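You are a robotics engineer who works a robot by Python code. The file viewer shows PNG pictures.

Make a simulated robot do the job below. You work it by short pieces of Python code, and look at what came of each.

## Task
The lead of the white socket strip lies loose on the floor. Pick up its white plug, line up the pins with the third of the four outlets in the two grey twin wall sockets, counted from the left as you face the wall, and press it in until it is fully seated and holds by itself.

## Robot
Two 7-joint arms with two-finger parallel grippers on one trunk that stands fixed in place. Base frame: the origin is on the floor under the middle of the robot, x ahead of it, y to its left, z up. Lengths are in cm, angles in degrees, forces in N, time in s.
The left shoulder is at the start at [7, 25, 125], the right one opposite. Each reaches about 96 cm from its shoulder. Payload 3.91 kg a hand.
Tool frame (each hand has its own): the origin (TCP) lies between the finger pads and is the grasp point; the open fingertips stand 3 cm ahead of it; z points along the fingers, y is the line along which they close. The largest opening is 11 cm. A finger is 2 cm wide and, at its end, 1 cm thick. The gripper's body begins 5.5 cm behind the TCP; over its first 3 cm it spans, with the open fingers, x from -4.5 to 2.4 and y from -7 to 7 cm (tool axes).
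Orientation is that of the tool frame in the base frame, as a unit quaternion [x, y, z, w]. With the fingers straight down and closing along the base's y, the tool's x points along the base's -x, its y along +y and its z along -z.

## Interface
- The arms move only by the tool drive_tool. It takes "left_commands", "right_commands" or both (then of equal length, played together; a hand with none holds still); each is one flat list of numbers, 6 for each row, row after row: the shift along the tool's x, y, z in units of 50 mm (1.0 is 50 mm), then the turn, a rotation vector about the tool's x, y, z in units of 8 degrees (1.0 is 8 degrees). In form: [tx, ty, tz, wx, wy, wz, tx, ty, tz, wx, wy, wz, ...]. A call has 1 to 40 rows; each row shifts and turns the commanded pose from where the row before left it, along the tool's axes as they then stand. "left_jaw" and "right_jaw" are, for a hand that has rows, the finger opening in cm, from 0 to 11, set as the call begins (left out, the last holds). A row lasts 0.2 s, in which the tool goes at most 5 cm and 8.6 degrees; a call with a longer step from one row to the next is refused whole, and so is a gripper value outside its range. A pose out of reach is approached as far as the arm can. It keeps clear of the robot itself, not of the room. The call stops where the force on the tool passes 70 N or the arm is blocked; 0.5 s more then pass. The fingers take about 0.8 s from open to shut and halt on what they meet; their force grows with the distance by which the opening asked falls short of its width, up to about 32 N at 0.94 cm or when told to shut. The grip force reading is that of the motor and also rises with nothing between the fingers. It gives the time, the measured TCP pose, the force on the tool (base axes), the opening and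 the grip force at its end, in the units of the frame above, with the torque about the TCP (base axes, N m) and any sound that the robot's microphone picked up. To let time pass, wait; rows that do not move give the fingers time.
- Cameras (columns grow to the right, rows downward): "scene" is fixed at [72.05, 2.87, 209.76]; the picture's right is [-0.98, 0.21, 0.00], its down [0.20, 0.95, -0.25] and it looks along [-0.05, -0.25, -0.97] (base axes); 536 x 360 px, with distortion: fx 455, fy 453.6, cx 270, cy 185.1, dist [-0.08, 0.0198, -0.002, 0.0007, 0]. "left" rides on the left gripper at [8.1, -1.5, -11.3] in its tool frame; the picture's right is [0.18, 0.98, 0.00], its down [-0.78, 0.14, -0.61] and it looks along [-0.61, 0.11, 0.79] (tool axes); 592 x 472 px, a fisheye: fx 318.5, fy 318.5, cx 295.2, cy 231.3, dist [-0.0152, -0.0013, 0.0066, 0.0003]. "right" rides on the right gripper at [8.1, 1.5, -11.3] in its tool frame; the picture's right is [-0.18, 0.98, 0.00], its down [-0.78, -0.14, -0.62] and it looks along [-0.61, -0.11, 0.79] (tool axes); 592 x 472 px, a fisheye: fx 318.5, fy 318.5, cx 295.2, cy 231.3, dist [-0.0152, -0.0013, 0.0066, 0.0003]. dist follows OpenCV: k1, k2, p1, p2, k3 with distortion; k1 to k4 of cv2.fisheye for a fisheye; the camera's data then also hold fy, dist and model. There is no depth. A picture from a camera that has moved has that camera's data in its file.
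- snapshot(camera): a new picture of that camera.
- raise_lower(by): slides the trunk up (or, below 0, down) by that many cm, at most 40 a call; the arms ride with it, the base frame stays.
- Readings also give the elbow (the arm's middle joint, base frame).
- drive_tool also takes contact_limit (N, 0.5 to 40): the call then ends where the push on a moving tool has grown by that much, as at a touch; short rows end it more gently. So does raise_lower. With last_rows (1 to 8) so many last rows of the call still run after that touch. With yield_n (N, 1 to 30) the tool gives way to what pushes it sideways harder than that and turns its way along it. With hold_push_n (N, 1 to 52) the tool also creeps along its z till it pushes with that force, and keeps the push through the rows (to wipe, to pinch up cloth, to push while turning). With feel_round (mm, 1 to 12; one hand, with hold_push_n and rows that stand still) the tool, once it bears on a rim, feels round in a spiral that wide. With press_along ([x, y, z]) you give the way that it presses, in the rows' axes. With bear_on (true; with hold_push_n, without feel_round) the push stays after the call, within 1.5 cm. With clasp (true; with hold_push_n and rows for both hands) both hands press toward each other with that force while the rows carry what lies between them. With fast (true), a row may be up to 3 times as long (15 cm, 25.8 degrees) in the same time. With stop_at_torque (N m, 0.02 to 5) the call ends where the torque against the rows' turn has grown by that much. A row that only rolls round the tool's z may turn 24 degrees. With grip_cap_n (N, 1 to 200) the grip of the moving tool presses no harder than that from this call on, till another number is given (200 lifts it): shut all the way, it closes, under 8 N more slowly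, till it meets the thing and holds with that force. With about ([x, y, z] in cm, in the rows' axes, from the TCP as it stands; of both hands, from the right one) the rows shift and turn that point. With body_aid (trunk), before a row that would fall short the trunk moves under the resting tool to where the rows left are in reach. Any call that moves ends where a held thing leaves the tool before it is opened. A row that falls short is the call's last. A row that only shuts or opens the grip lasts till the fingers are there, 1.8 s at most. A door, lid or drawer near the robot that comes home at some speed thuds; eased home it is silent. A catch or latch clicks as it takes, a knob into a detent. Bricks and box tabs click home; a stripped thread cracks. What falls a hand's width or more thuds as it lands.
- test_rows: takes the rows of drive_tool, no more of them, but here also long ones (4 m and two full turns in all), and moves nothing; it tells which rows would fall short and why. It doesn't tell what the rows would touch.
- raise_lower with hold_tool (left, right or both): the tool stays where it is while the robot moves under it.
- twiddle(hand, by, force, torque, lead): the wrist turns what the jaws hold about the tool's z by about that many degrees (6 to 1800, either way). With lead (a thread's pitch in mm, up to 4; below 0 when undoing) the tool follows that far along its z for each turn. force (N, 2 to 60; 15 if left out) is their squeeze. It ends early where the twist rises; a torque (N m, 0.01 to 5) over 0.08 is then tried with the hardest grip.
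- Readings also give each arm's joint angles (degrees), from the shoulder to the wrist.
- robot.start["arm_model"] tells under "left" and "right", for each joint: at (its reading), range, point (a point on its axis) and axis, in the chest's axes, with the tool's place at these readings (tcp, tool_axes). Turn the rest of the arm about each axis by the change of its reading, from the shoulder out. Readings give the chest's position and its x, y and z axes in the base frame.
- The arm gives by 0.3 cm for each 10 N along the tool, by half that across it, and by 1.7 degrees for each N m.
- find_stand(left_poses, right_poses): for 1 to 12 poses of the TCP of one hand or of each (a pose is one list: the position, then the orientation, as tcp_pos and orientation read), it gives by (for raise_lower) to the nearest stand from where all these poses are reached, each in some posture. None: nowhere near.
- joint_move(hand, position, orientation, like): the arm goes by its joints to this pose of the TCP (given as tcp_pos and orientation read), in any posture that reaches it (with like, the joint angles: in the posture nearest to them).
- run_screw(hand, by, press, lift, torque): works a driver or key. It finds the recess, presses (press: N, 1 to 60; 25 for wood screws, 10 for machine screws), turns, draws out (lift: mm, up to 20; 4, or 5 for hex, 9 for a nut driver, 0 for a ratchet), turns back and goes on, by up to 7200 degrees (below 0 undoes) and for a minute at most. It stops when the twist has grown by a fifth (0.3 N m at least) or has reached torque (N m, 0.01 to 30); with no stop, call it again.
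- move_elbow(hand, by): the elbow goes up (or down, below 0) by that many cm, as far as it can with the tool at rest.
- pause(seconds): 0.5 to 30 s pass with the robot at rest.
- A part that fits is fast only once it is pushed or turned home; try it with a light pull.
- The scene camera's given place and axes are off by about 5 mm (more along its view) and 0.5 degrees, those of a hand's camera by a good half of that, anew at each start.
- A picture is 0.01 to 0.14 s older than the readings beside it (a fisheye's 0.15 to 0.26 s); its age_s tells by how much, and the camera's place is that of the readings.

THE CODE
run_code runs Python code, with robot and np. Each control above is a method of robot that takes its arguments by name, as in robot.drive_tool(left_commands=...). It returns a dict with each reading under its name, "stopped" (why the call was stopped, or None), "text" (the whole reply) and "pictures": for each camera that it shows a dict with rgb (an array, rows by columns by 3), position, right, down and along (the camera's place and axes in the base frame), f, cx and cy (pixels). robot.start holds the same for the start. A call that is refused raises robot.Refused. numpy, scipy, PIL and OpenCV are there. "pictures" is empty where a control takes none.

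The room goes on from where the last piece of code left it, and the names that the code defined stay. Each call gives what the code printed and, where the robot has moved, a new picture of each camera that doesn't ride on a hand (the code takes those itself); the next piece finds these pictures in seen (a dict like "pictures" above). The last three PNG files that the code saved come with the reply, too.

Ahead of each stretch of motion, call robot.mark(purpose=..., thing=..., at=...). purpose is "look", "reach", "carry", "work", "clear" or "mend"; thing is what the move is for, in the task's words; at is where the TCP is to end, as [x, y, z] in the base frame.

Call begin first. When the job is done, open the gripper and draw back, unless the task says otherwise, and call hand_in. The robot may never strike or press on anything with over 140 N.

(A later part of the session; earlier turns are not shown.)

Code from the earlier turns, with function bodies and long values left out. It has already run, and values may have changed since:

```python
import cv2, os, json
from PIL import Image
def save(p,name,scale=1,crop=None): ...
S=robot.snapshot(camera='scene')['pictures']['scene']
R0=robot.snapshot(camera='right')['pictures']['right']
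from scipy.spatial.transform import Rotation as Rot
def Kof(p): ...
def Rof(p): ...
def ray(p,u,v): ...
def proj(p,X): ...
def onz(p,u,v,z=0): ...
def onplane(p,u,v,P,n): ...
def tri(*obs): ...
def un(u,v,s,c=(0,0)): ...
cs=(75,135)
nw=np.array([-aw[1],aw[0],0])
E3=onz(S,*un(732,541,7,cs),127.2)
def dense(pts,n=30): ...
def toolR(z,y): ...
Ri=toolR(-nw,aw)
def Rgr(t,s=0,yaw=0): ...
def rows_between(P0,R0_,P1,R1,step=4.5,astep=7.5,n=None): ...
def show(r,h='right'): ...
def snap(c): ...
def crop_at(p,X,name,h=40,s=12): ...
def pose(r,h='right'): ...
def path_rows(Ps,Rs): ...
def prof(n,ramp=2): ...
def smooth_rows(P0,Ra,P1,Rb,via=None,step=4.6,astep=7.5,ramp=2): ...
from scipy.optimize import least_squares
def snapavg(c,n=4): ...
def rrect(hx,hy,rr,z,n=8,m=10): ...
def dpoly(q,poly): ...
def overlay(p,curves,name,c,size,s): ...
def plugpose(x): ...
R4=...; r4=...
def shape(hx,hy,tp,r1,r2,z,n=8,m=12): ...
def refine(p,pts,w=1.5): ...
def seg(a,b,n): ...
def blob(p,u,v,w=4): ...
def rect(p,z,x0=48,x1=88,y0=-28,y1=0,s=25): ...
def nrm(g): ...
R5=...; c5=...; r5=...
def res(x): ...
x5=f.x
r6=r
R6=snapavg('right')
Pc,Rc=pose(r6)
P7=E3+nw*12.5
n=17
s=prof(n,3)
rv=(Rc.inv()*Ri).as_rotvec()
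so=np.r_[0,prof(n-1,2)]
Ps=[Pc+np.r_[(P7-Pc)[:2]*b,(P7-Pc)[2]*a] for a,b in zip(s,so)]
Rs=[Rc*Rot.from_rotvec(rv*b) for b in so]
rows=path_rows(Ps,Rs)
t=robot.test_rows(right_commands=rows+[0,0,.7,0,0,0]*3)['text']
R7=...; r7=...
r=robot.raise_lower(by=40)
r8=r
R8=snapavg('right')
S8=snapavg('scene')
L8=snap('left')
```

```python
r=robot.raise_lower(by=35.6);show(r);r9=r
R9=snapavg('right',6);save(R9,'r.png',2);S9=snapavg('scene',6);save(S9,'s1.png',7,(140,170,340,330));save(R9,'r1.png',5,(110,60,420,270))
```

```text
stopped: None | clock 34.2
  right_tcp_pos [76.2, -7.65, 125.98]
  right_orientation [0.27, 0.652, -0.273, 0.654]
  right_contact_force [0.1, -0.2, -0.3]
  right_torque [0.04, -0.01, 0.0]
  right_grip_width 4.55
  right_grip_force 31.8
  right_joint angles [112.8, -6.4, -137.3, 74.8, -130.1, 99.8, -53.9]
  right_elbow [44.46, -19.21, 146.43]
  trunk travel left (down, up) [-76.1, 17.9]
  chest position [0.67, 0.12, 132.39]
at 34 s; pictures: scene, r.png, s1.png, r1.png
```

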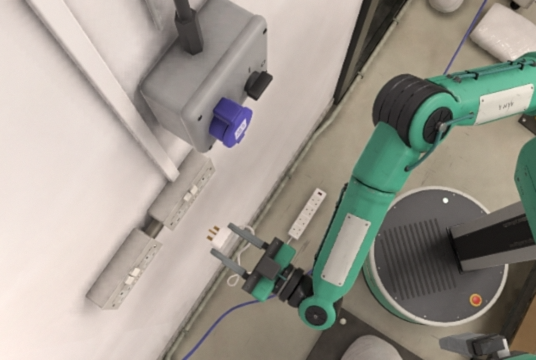

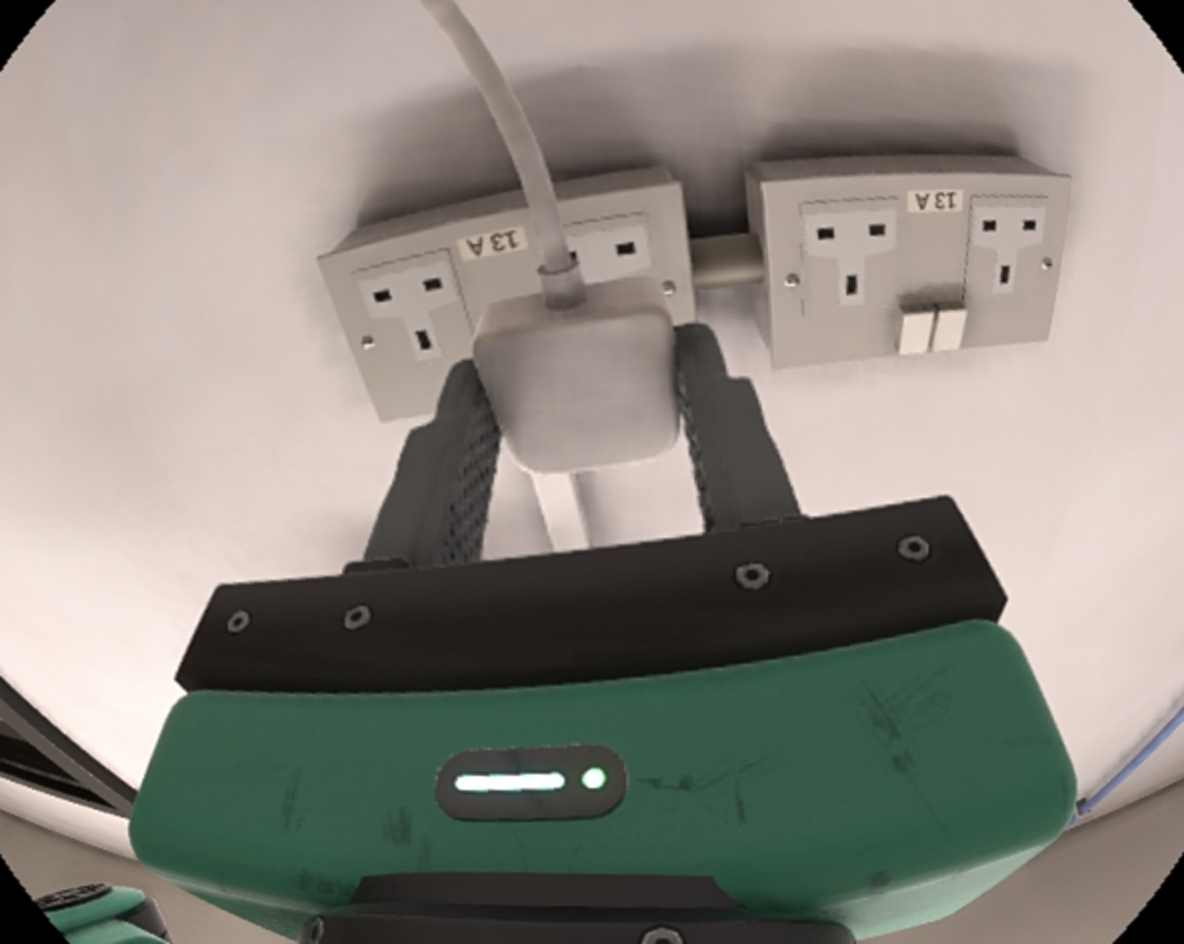

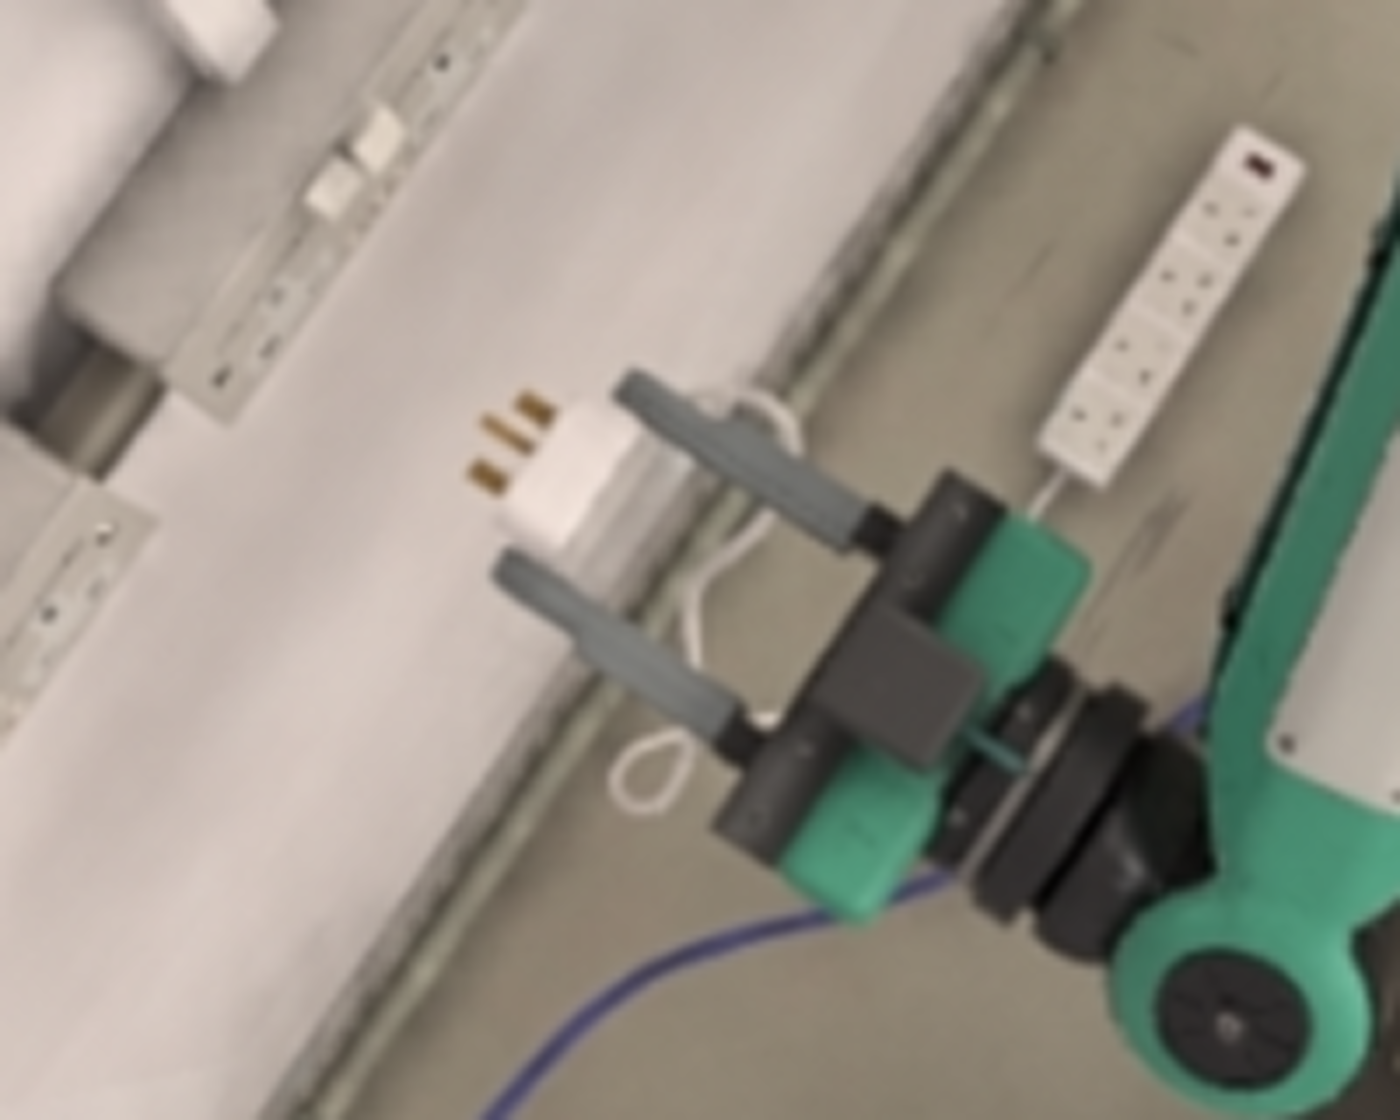

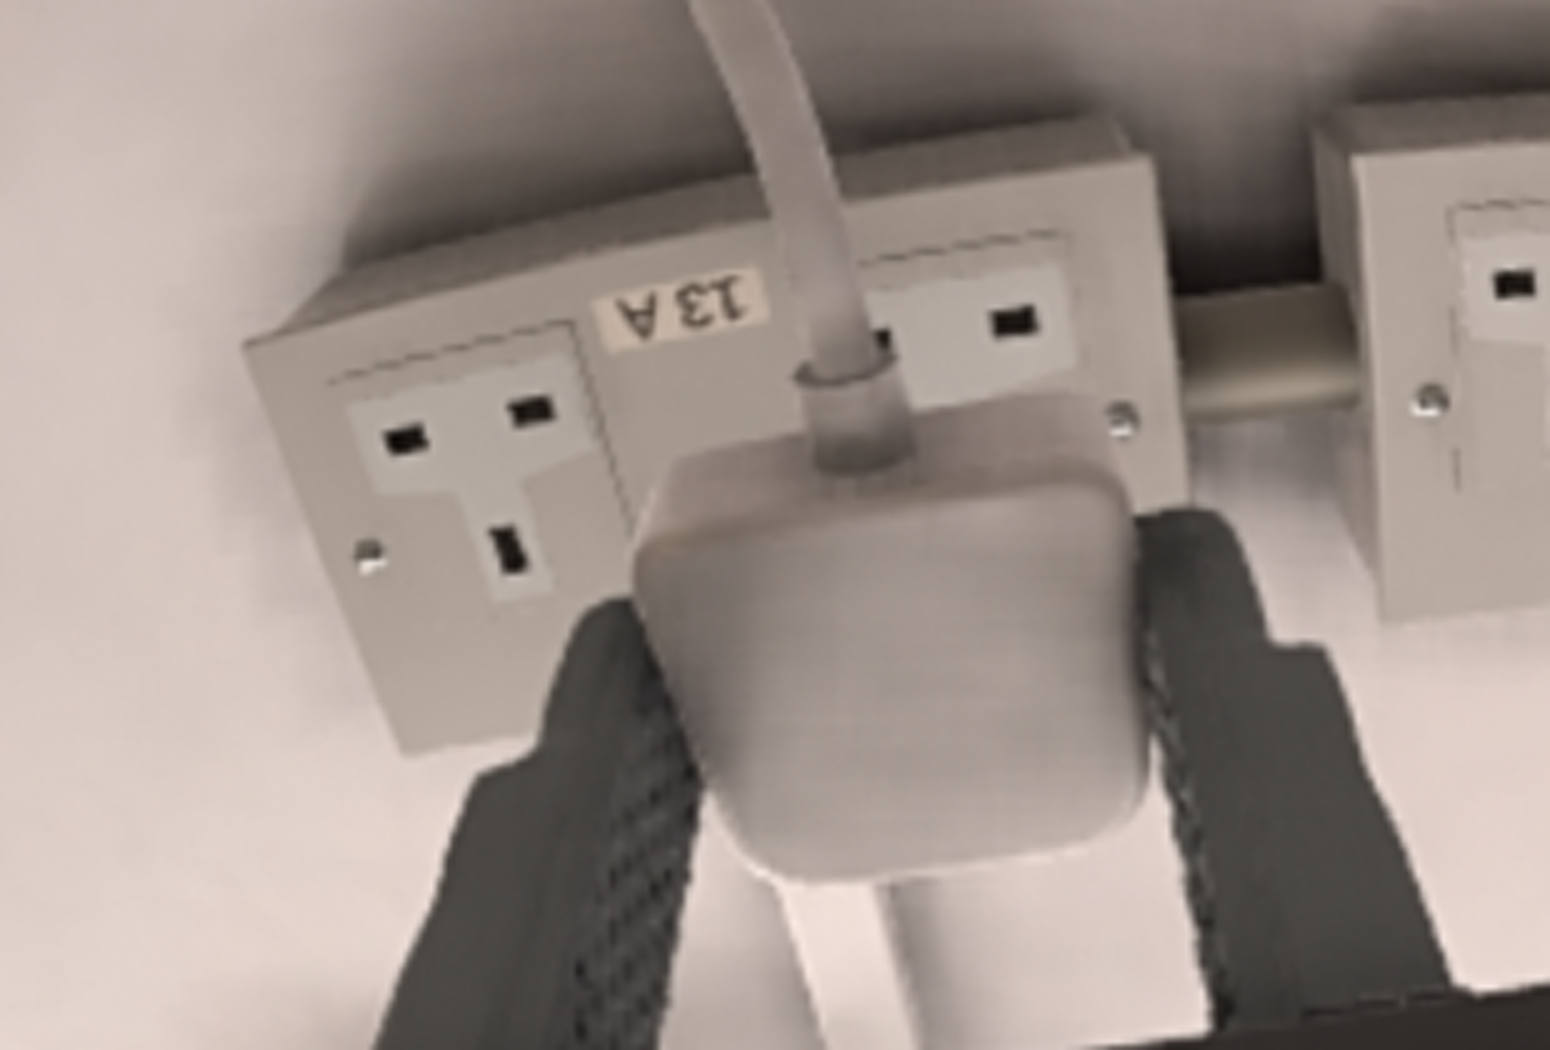

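```python
prs=[(R4,r4),(R5,r5),(R6,r6),(R7,r7),(R8,r8),(R9,r9),(R0,robot.start)]
M=np.mean([pose(q)[1].inv().apply(Rof(p)) for p,q in prs],0);cp=np.mean([pose(q)[1].inv().apply(p['position']-pose(q)[0]) for p,q in prs],0)
np.set_printoptions(precision=3);print(M,cp)
def intool(p):
    q=dict(p);q['position']=np.array([8.1,1.5,-11.3]);q['right'],q['down'],q['along']=M;return q
T9=intool(R9);T6=intool(R6)
# plug in tool (R6 has best contrast)
top6=refine(R6,[un(*q,6,c5) for q in seg((330,392),(480,358),4)+seg((630,332),(770,310),4)+[(903,700),(895,735),(870,765),(835,783)]+seg((670,806),(540,824),5)+[(480,826),(435,812),(405,782),(388,752)]+seg((322,580),(290,495),3)+seg((881,400),(885,470),3)])
bot6=refine(R6,[un(*q,6,c5) for q in [(315,325)]+seg((350,303),(460,281),4)+seg((640,246),(780,226),4)+[(828,238)]])
for sc_ in (1,1.02,1.04):
    sh=lambda z,e=0:shape(x5[6]+e,x5[7]+e,x5[11],x5[9],x5[10],z)*sc_
    def res(x):
        R=Rot.from_rotvec(x[3:6],degrees=True)
        return np.r_[dpoly(top6,proj(T6,x[:3]+R.apply(sh(0)))),dpoly(bot6,proj(T6,x[:3]+R.apply(sh(x5[8],x5[15])))),x[3:5]*.3]
    f=least_squares(res,[0,0,1.7,0,0,0]);print(sc_,f.x,f.fun.std())
    if sc_==1: xp=f.x
sh=lambda z,e=0:shape(x5[6]+e,x5[7]+e,x5[11],x5[9],x5[10],z)
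Rp=Rot.from_rotvec(xp[3:6],degrees=True)
# sockets: frame at outlet 3 pattern middle, x down, y left, z into wall
def holes(x,lab):
    a,b,s=x[6],x[7],x[8];yc={4:-a,3:0,2:b-a,1:b}
    return np.array([[{'E':-s/2}.get(k,s/2),yc[o]+{'E':0,'+':s/2,'-':-s/2}[k],0] for o,k in lab])
lab9=[(4,'-'),(4,'+'),(4,'E'),(3,'+'),(2,'-'),(2,'+'),(2,'E'),(1,'-'),(1,'+'),(1,'E')]
uv9=np.array([blob(R9,*un(*q,2),7) for q in [(382,296),(432,284),(423,340),(626,248),(825,233),(877,230),(851,285),(989,225),(1029,225),(1005,274)]])
def res(x): return np.r_[(proj(T9,x[:3]+Rot.from_rotvec(x[3:6],degrees=True).apply(holes(x,lab9)))-uv9).ravel(),(x[8]-2.223)*1000]
f=least_squares(res,[0,0,12.5,0,0,0,7.6,18,2.223]);xs9=f.x;print('socket',f.x,f.fun.std(),np.sqrt(np.diag(np.linalg.inv(f.jac.T@f.jac)))*.15)
Rs9=Rot.from_rotvec(xs9[3:6],degrees=True)
for q in [(243,345),(1150,155),(402,755),(1352,156),(1385,624),(328,384),(573,320),(1070,230)]:
    print(Rs9.inv().apply(onplane(T9,*un(*q,5,(110,60)),xs9[:3],Rs9.apply([0,0,1]))-xs9[:3]))
Pc,Rc=pose(r9);print(Pc+Rc.apply(xs9[:3]),(Rc*Rs9).as_matrix())
overlay(T9,[(proj(T9,xp[:3]+Rp.apply(sh(0))),(255,0,0)),(proj(T9,xp[:3]+Rp.apply(sh(x5[8],x5[15]))),(0,0,255)),(uv9,(0,255,0))],'r1.png',(170,90),(200,160),7)
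save(S9,'s1.png',20,(195,212,255,272))
```

```text
[[-0.178  0.984 -0.001]
 [-0.776 -0.141 -0.615]
 [-0.605 -0.109  0.788]] [  8.07    1.636 -11.322]
1 [ 0.087 -0.127  1.715 -0.351 -0.517 -0.447] 0.25833294904031273
1.02 [-0.073 -0.159  1.975 -0.351 -0.517 -0.447] 0.25833295029514836
1.04 [-0.233 -0.192  2.235 -0.351 -0.517 -0.447] 0.2583329500583287
socket [-0.834  0.277 11.308 -0.543 -2.008  0.939  7.478 17.337  2.223] 0.5353158588780893 [0.03  0.011 0.077 0.084 0.479 0.037 0.03  0.06  0.   ]
[  3.309 -10.821   0.   ]
[ 3.511  3.405 -0.   ]
[ -4.596 -10.598   0.   ]
[3.21  6.356 0.   ]
[-4.661  6.518  0.   ]
[ 2.312 -9.585 -0.   ]
[ 2.429 -5.382  0.   ]
[2.524 2.116 0.   ]
[ 84.37  -15.468 126.862] [[ 0.037  0.702  0.711]
 [-0.018  0.712 -0.702]
 [-0.999  0.013  0.039]]
at 34 s; pictures: r1.png, s1.png
```

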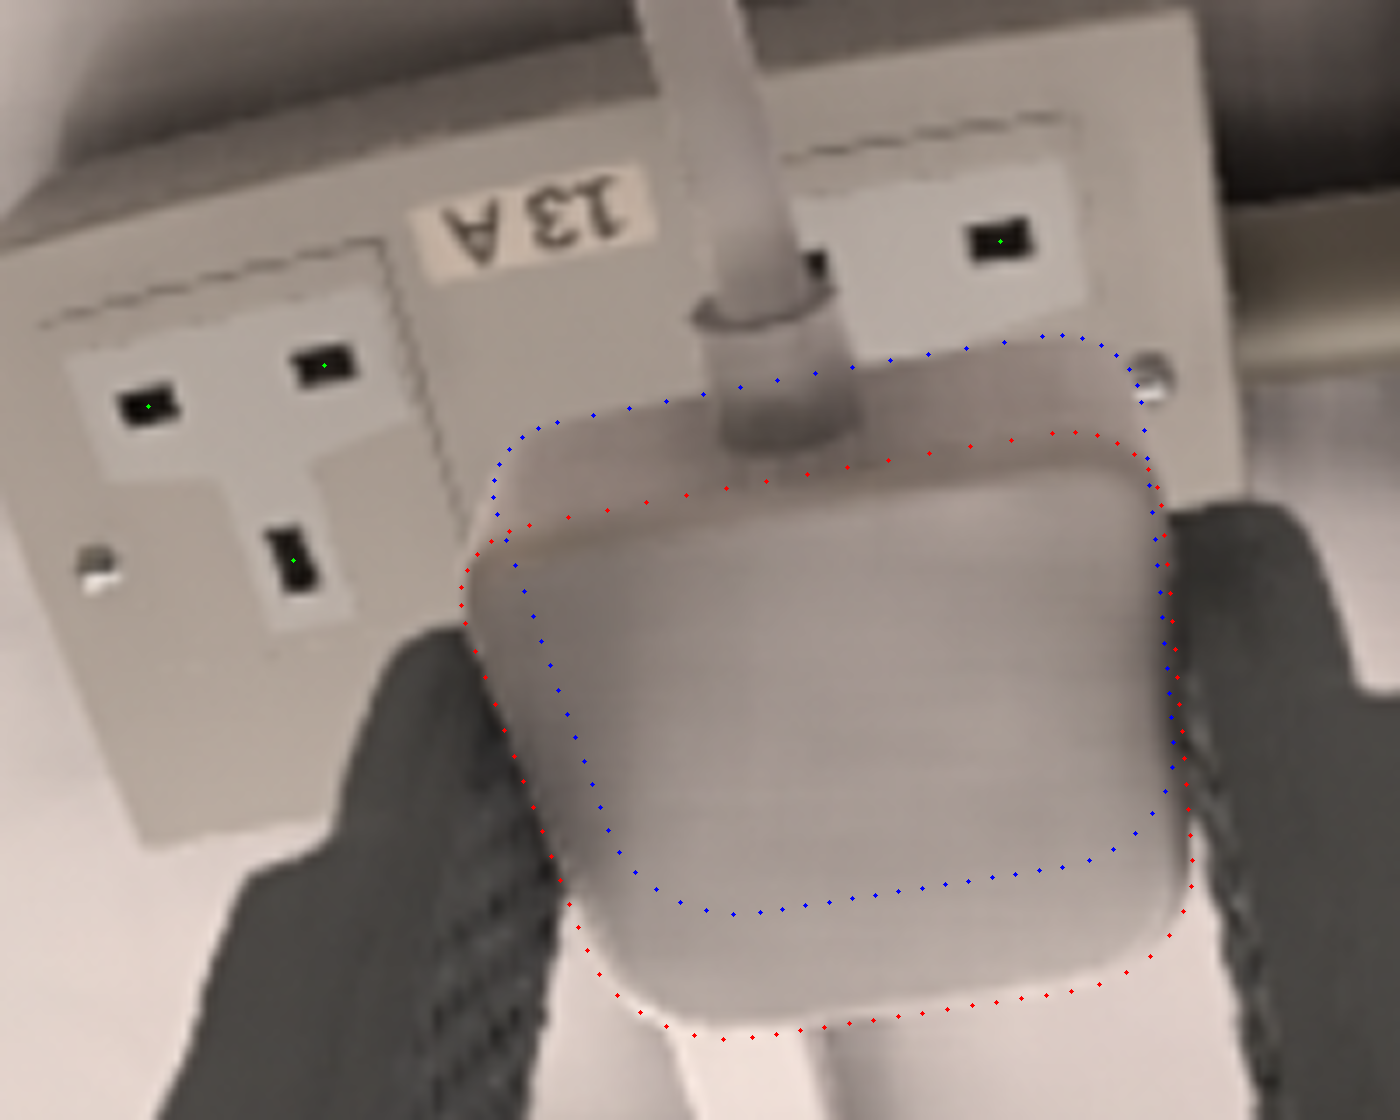

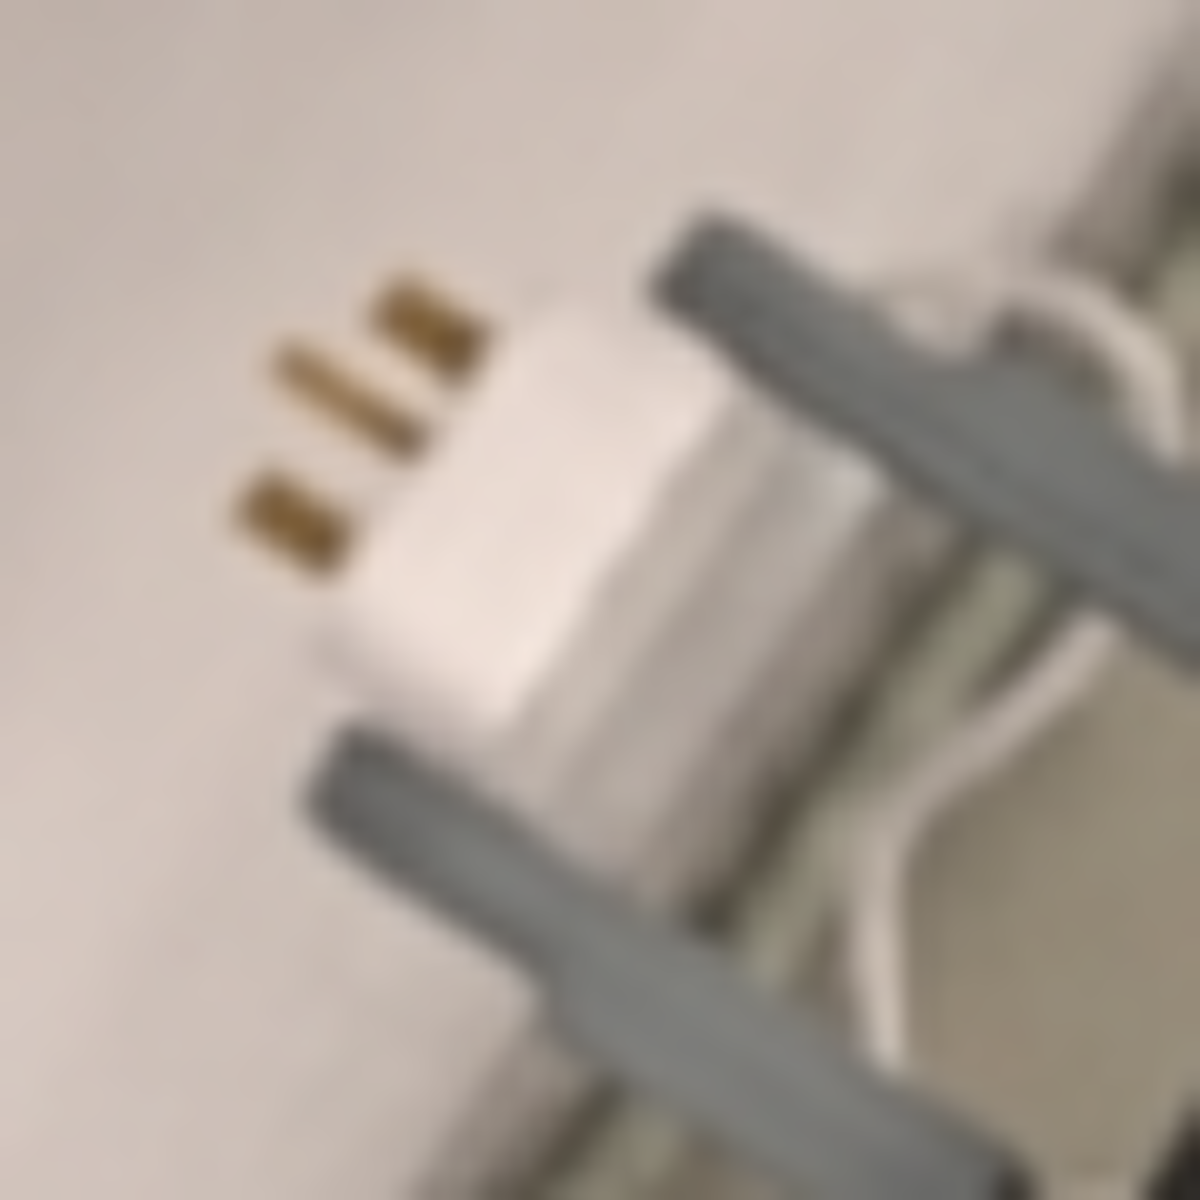

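```python
def rectify(p,P,R,y0,y1,x0,x1,s,z=0):
    Y,X=np.meshgrid(np.arange(y1,y0,-1/s),np.arange(x0,x1,1/s));uv=proj(p,P+R.apply(np.c_[X.ravel(),Y.ravel(),np.full(X.size,z)])).astype(np.float32)
    return cv2.remap(p['rgb'],uv[:,0].reshape(X.shape),uv[:,1].reshape(X.shape),cv2.INTER_CUBIC)
# params: 0-5 pose, 6 a, 7 b, 8 sy, 9 sx, 10 dx2, 11 roll2, 12 plate cx, 13 W, 14 H
def tw(x,pts,k):
    pts=np.array(pts,float)
    if k==1: pts=Rot.from_euler('z',x[11],degrees=True).apply(pts)+[x[10],x[7],0]
    return pts+[0,-x[6]/2,0]
def holes(x,lab):
    return np.array([tw(x,[{'E':-x[9]/2}.get(k,x[9]/2),(x[6]/2 if o%2 else -x[6]/2)+{'E':0,'+':x[8]/2,'-':-x[8]/2}[k],0],int(o<3)) for o,k in lab])
def corners(x,lab): return np.array([tw(x,[x[12]+sx*x[14]/2,sy*x[13]/2,0.03],k) for k,sx,sy in lab])
clab9=[(0,1,-1),(0,1,1),(0,-1,-1),(1,1,-1),(1,-1,-1),(1,1,1),(1,-1,1)]
cuv9=np.array([un(*q,5,(110,60)) for q in [(243,346),(1150,155),(402,756),(1352,156),(1385,624)]]+[un(1071,177,2),un(1048,339,2)])
def vert(x,Rc): 
    Mx=(Rc*Rot.from_rotvec(x[3:6],degrees=True)).as_matrix();return np.degrees(Mx[2,2])
def res(x):
    R=Rot.from_rotvec(x[3:6],degrees=True)
    return np.r_[(proj(T9,x[:3]+R.apply(holes(x,lab9)))-uv9).ravel(),.4*(proj(T9,x[:3]+R.apply(corners(x,clab9)))-cuv9).ravel(),(x[13]-14.6)*100,vert(x,Rc)*.3]
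f=least_squares(res,[0,0,12.5,0,0,0,7.6,18,2.25,2.25,0,0,-.6,14.6,8.6]);xs9=f.x;print(f.x,f.fun,np.sqrt(np.diag(np.linalg.inv(f.jac.T@f.jac)))*.15)
Rs9=Rot.from_rotvec(xs9[3:6],degrees=True);print((Rc*Rs9).as_matrix(),Pc+Rc.apply(xs9[:3]))
Image.fromarray(rectify(T9,xs9[:3],Rs9,-13,23,-6,6,45)).save('rect.png')
# scene view of the held plug, in tool frame
def st(u,v,x): return Rc.inv().apply(onplane(S9,*un(u,v,20,(195,212)),Pc+Rc.apply([x,0,0]),Rc.apply([1,0,0]))-Pc)
for n_,q in dict(tipR=(672,243,-1),tipL=(320,760,-1),Etip=(277,355,-1.55),Ebase=(420,450,-2.2),Rtip=(387,297,.95),Ltip=(250,492,.95),Rbase=(478,358,-2.2),Lbase=(340,556,-2.2),back=(622,548,-2.2),backlow=(800,660,2.2)).items(): print(n_,st(*q))
print('E3 scene',Rc.inv().apply(onz(S,*un(732,541,7,cs),128.2)-Pc))
```

```text
[-0.972  0.292 11.907 -0.398  0.102  0.171  7.694 17.77   2.225  2.329
 -0.32  -0.033 -0.666 14.6    8.235] [ 0.143 -0.067  0.043  0.05   0.077 -0.034  0.038 -0.071 -0.126  0.045
 -0.075 -0.008 -0.09   0.037 -0.072 -0.032 -0.075  0.006  0.033 -0.029
 -0.398  0.141 -0.162  0.16  -0.233  0.002  0.607 -0.056 -0.019  0.008
  0.251 -0.133  0.204  0.127 -0.     0.042] [0.021 0.011 0.043 0.071 0.28  0.079 0.017 0.033 0.012 0.011 0.027 0.105
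 0.015 0.001 0.036]
[[ 0.002  0.704  0.71 ]
 [-0.002  0.71  -0.704]
 [-1.     0.     0.002]] [ 84.803 -15.88  127.002]
tipR [-1.    -3.297  3.895]
tipL [-1.     2.41   3.886]
Etip [-1.55  -0.409  6.239]
Ebase [-2.2   -0.369  4.53 ]
Rtip [ 0.95  -1.574  6.181]
Ltip [0.95  0.657 6.201]
Rbase [-2.2   -1.35   4.569]
Lbase [-2.2    0.822  4.585]
back [-2.2   -0.635  2.498]
backlow [ 2.2   -0.939  1.159]
E3 scene [-2.167 -0.073 12.457]
at 34 s; pictures: rect.png
```

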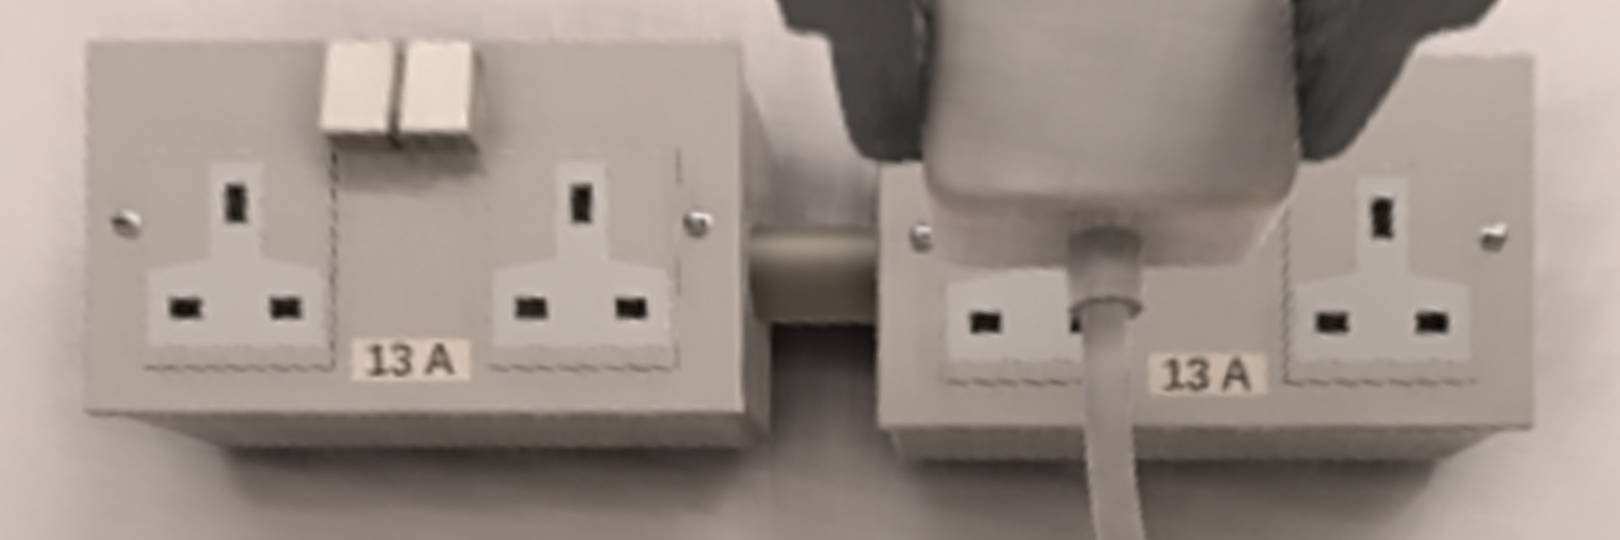

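```python
Pc,Rc=pose(r9)
tip=np.array([-0.10,-0.12,5.35]);dR=Rot.from_rotvec([-.1,.4,.5],degrees=True)
dP=xs9[:3]+Rs9.apply([0,0,-.9])-dR.apply(tip);print(dP)
P10=Pc+Rc.apply(dP)
robot.mark(purpose='carry',thing='white plug',at=[float(v) for v in P10])
r=robot.drive_tool(right_commands=smooth_rows(Pc,Rc,P10,Rc*dR,step=1.6,ramp=1));show(r);r10=r
R10=snapavg('right',6);T10=intool(R10);save(R10,'r.png',2);S10=snapavg('scene',6);save(S10,'s1.png',12,(150,175,250,270))
def fit_sock(T,P,R,lab,w=8):
    uv=np.array([blob(T,*q,w) for q in proj(T,P+R.apply(holes(xs9,lab)))]);r0=R.as_rotvec(degrees=True)
    f=least_squares(lambda x:np.r_[(proj(T,x[:3]+Rot.from_rotvec(x[3:6],degrees=True).apply(holes(xs9,lab)))-uv).ravel(),(x[3:]-r0)*.3],np.r_[P,r0]);return f.x,f.fun.std(),uv
lab=[l for l in lab9 if l[0]!=3]
pred=dR.inv().apply(xs9[:3]-dP);x10,e,uv10=fit_sock(T10,pred,dR.inv()*Rs9,lab);print(pred,x10,e)
```

```text
[-0.912  0.398  5.656]
stopped: None | clock 36.1
  right_tcp_pos [80.35, -11.44, 126.77]
  right_orientation [0.274, 0.653, -0.27, 0.652]
  right_contact_force [-0.7, 0.7, -1.2]
  right_torque [0.07, 0.01, 0.0]
  right_grip_width 4.55
  right_grip_force 32.2
  right_joint angles [110.5, -2.2, -136.0, 69.5, -135.3, 95.2, -58.3]
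  right_elbow [44.92, -22.13, 145.18]
  right joints allow a turn about the tool's z of [240.0, -110.0]
  trunk travel left (down, up) [-76.1, 17.9]
  chest position [0.66, 0.11, 132.39]
[-0.105 -0.115  6.25 ] [-0.099 -0.003  6.149 -0.401 -0.137 -0.191] 0.05359178025604572
at 37 s; pictures: scene, r.png, s1.png
```

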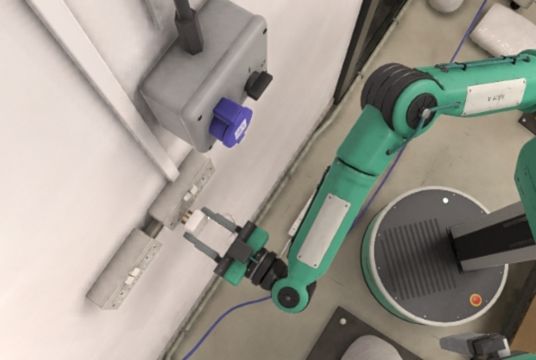

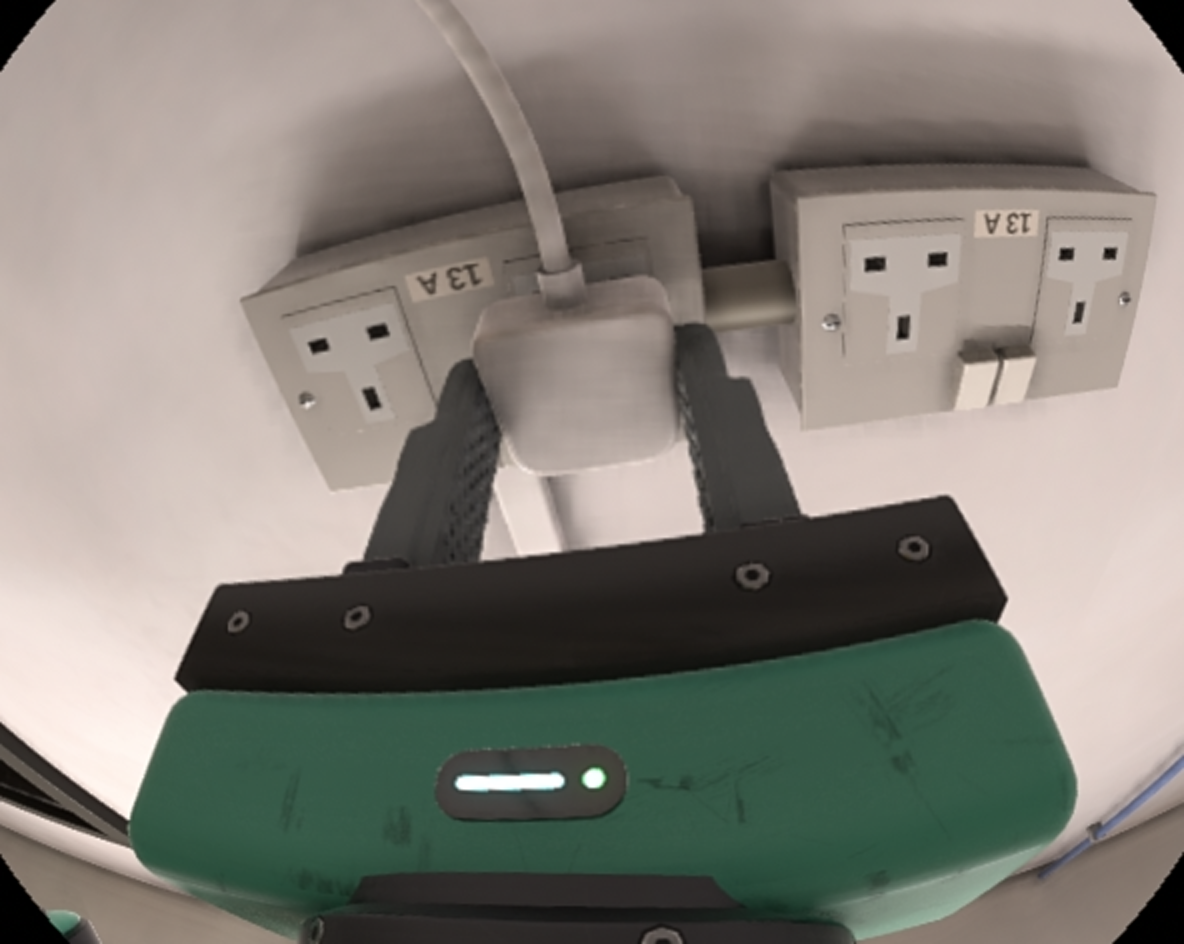

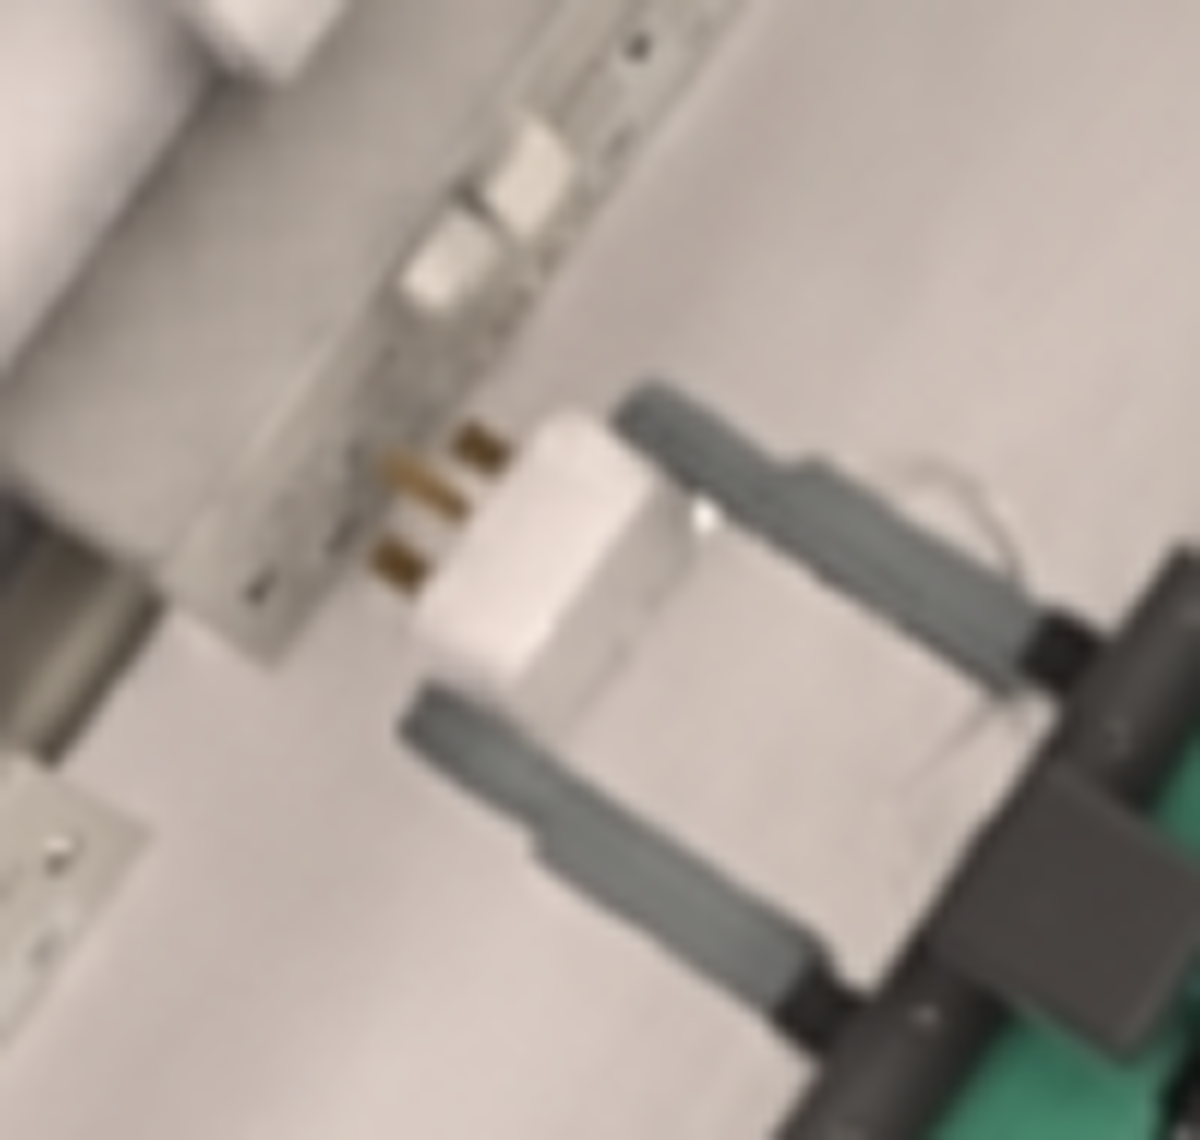

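```python
Pc,Rc=pose(r10);Pend=Pc+Rc.apply([0,.12,2.6])
robot.mark(purpose='work',thing='white plug into the third outlet',at=[float(v) for v in Pend])
rows=[0,.07/5,.2/5,0,0,0, 0,.05/5,.2/5,0,0,0]+[0,0,.2/5,0,0,0]*6
r=robot.drive_tool(right_commands=rows,contact_limit=5);show(r);r11=r
print(Rc.inv().apply(pose(r)[0]-Pc),Rc.inv().apply(r['right_contact_force']))
def look(pred):
    p=snapavg('right',5);T=intool(p);R=Rot.from_rotvec(x10[3:],degrees=True)
    x,e,uv=fit_sock(T,pred,R,lab);x,e,uv=fit_sock(T,x[:3],Rot.from_rotvec(x[3:],degrees=True),lab);print('outlet in tool',x,e)
    overlay(T,[(proj(T,xp[:3]+Rp.apply(sh(0))),(255,0,0)),(proj(T,xp[:3]+Rp.apply(sh(x5[8],x5[15]))),(0,0,255)),(uv,(0,255,0))],'r1.png',(130,90),(250,170),6)
    s=snapavg('scene',5);save(s,'s1.png',12,(150,175,250,270));return p,s,x
R11,S11,x11=look(x10[:3]-Rc.inv().apply(pose(r)[0]-Pc))
```

```text
stopped: stopped in row 8 (right hand): the force on the tool changed by as much as was asked; the commanded pose now lies on the row's line, as far along as the tool got | clock 39.1
  right_tcp_pos [81.3, -12.24, 126.9]
  right_orientation [0.273, 0.652, -0.27, 0.653]
  right_contact_force [0.0, 1.4, 0.2]
  right_torque [0.04, -0.09, 0.03]
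  right_grip_width 4.55
  right_grip_force 32.1
  right_joint angles [110.1, -1.9, -136.5, 67.9, -135.7, 93.8, -58.8]
  right_elbow [45.29, -22.2, 144.93]
  right joints allow a turn about the tool's z of [240.0, -110.0]
  trunk travel left (down, up) [-76.0, 18.0]
  chest position [0.63, 0.12, 132.39]
[-0.134  0.112  1.236] [-0.192  0.986 -0.995]
outlet in tool [-0.043 -0.118  5.016 -0.465 -0.006 -0.248] 0.043665097450631685
at 39 s; pictures: scene, r1.png, s1.png
```

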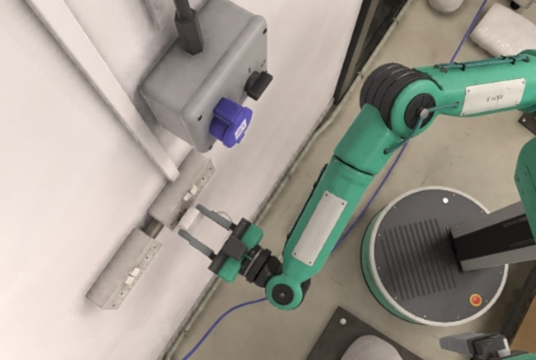

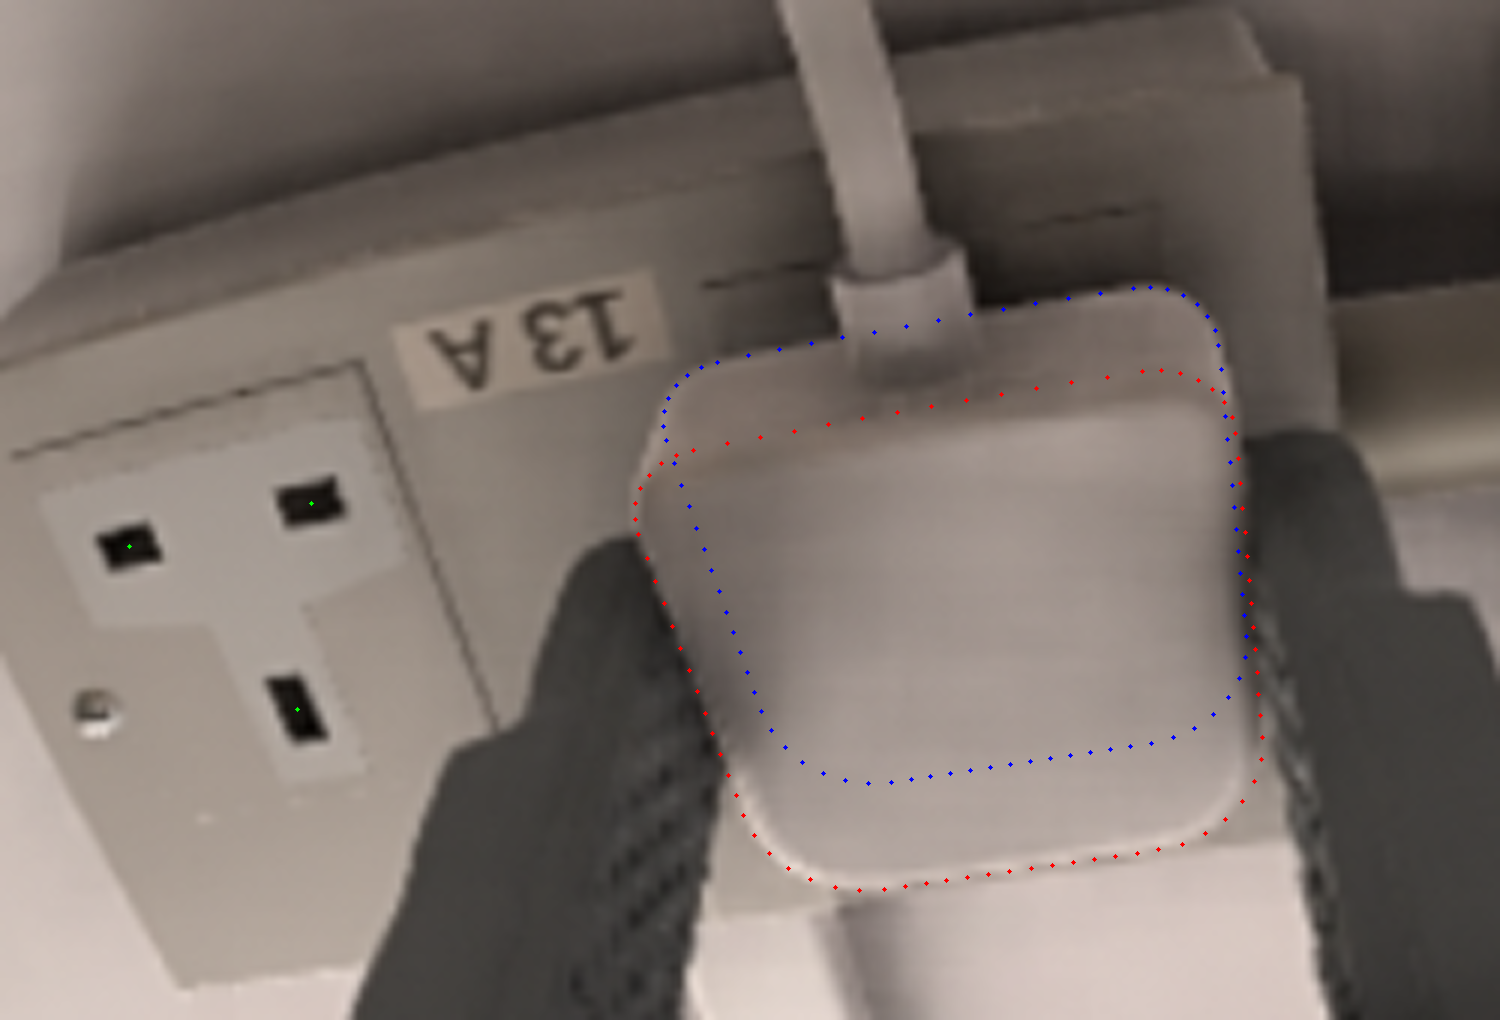

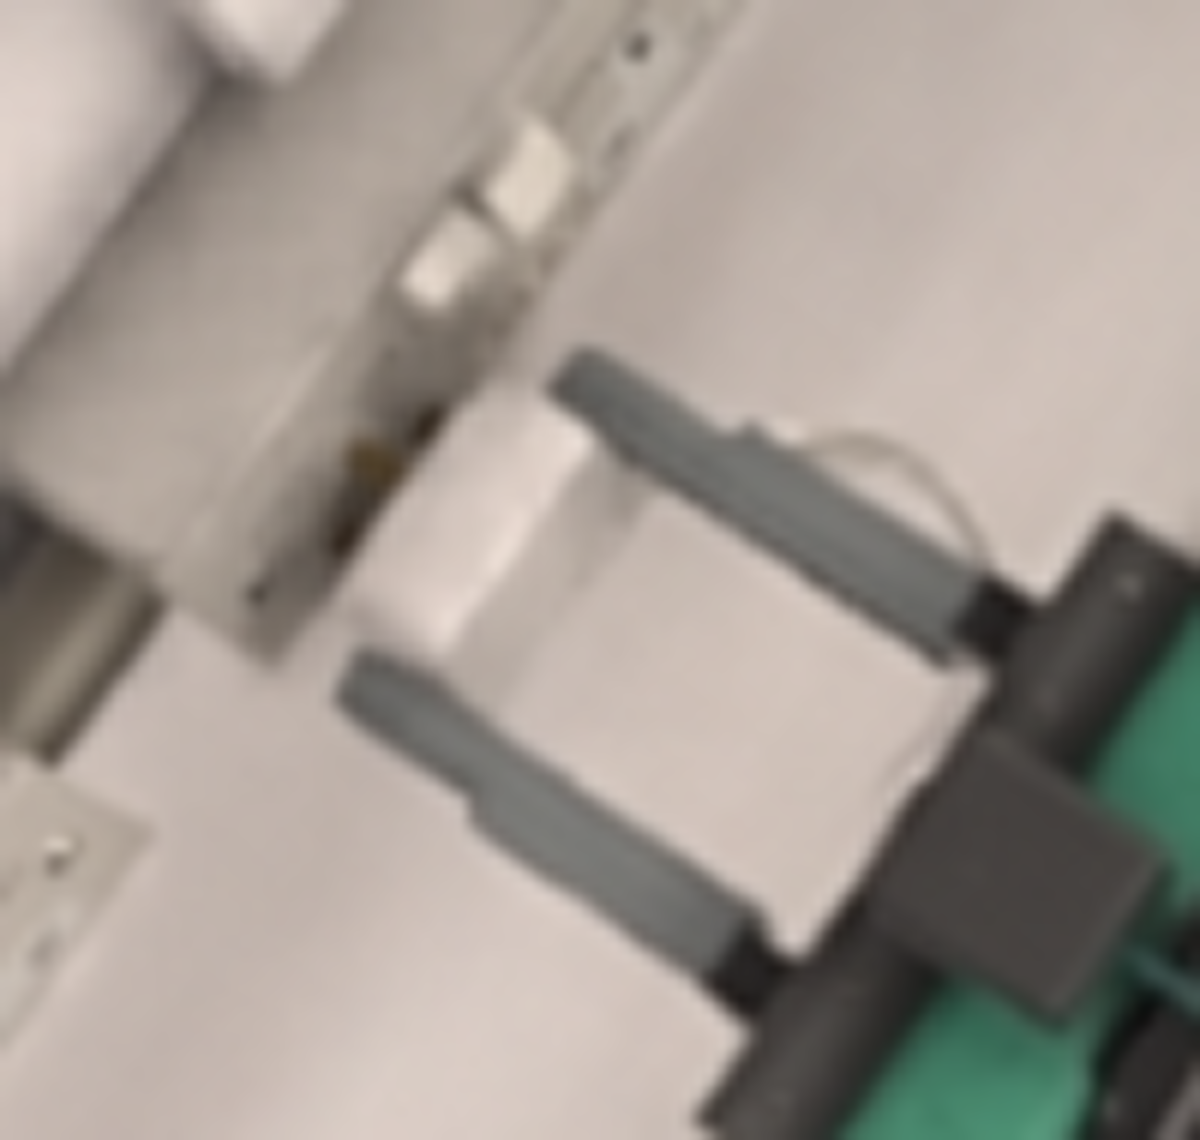

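```python
Pc,Rc=pose(r11)
r=robot.drive_tool(right_commands=[0]*6*5,hold_push_n=30,feel_round=3);print(r['text']);r12=r
print(Rc.inv().apply(pose(r)[0]-Pc),Rc.inv().apply(r['right_contact_force']))
R12,S12,x12=look(x11[:3]-Rc.inv().apply(pose(r)[0]-Pc))
```

```text
clock: 45.3
left_tcp_pos: [55.13, 17.26, 165.87]
left_orientation: [0.001, 1.0, 0.0, -0.001]
left_contact_force: [-1.3, -0.7, 0.5]
left_mean force: [-0.14, 0.0, 0.06]
left_torque: [-0.02, -0.07, -0.02]
left_grip_width: 11.0
left_grip_force: 0.1
left_joint angles: [154.9, 10.9, -135.5, 50.4, -27.7, 115.2, -153.1]
left_elbow: [25.1, 30.88, 167.86]
right_tcp_pos: [82.21, -12.88, 126.84]
right_orientation: [0.281, 0.657, -0.273, 0.644]
right_contact_force: [-5.0, 4.9, 1.2]
right_mean force: [-7.95, 6.94, -0.75]
right_torque: [0.05, 0.01, 0.17]
right_grip_width: 4.55
right_grip_force: 32.3
right_joint angles: [109.4, -1.7, -136.3, 65.4, -135.0, 92.4, -60.3]
right_elbow: [45.38, -22.27, 144.42]
right joints allow a turn about the tool's z of: [240.0, -110.0]
the right tool went since the first touch: [0.93, -0.82, -0.01]
trunk travel left (down, up): [-76.0, 18.0]
chest position: [0.57, 0.12, 132.43]
chest axes: [[1.0, -0.001, -0.0033], [0.001, 1.0, -0.001], [0.0033, 0.001, 1.0]]
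heard: snap
stopped in row 5 (right hand): it sank and bears again, or is held from two sides; the commanded pose is now the measured one
[0.061 0.194 1.095] [-1.198 -0.088 -7.   ]
outlet in tool [-0.126 -0.141  3.762 -1.371 -1.252 -0.164] 0.042853393420989705
at 45 s; pictures: scene, r1.png, s1.png
```

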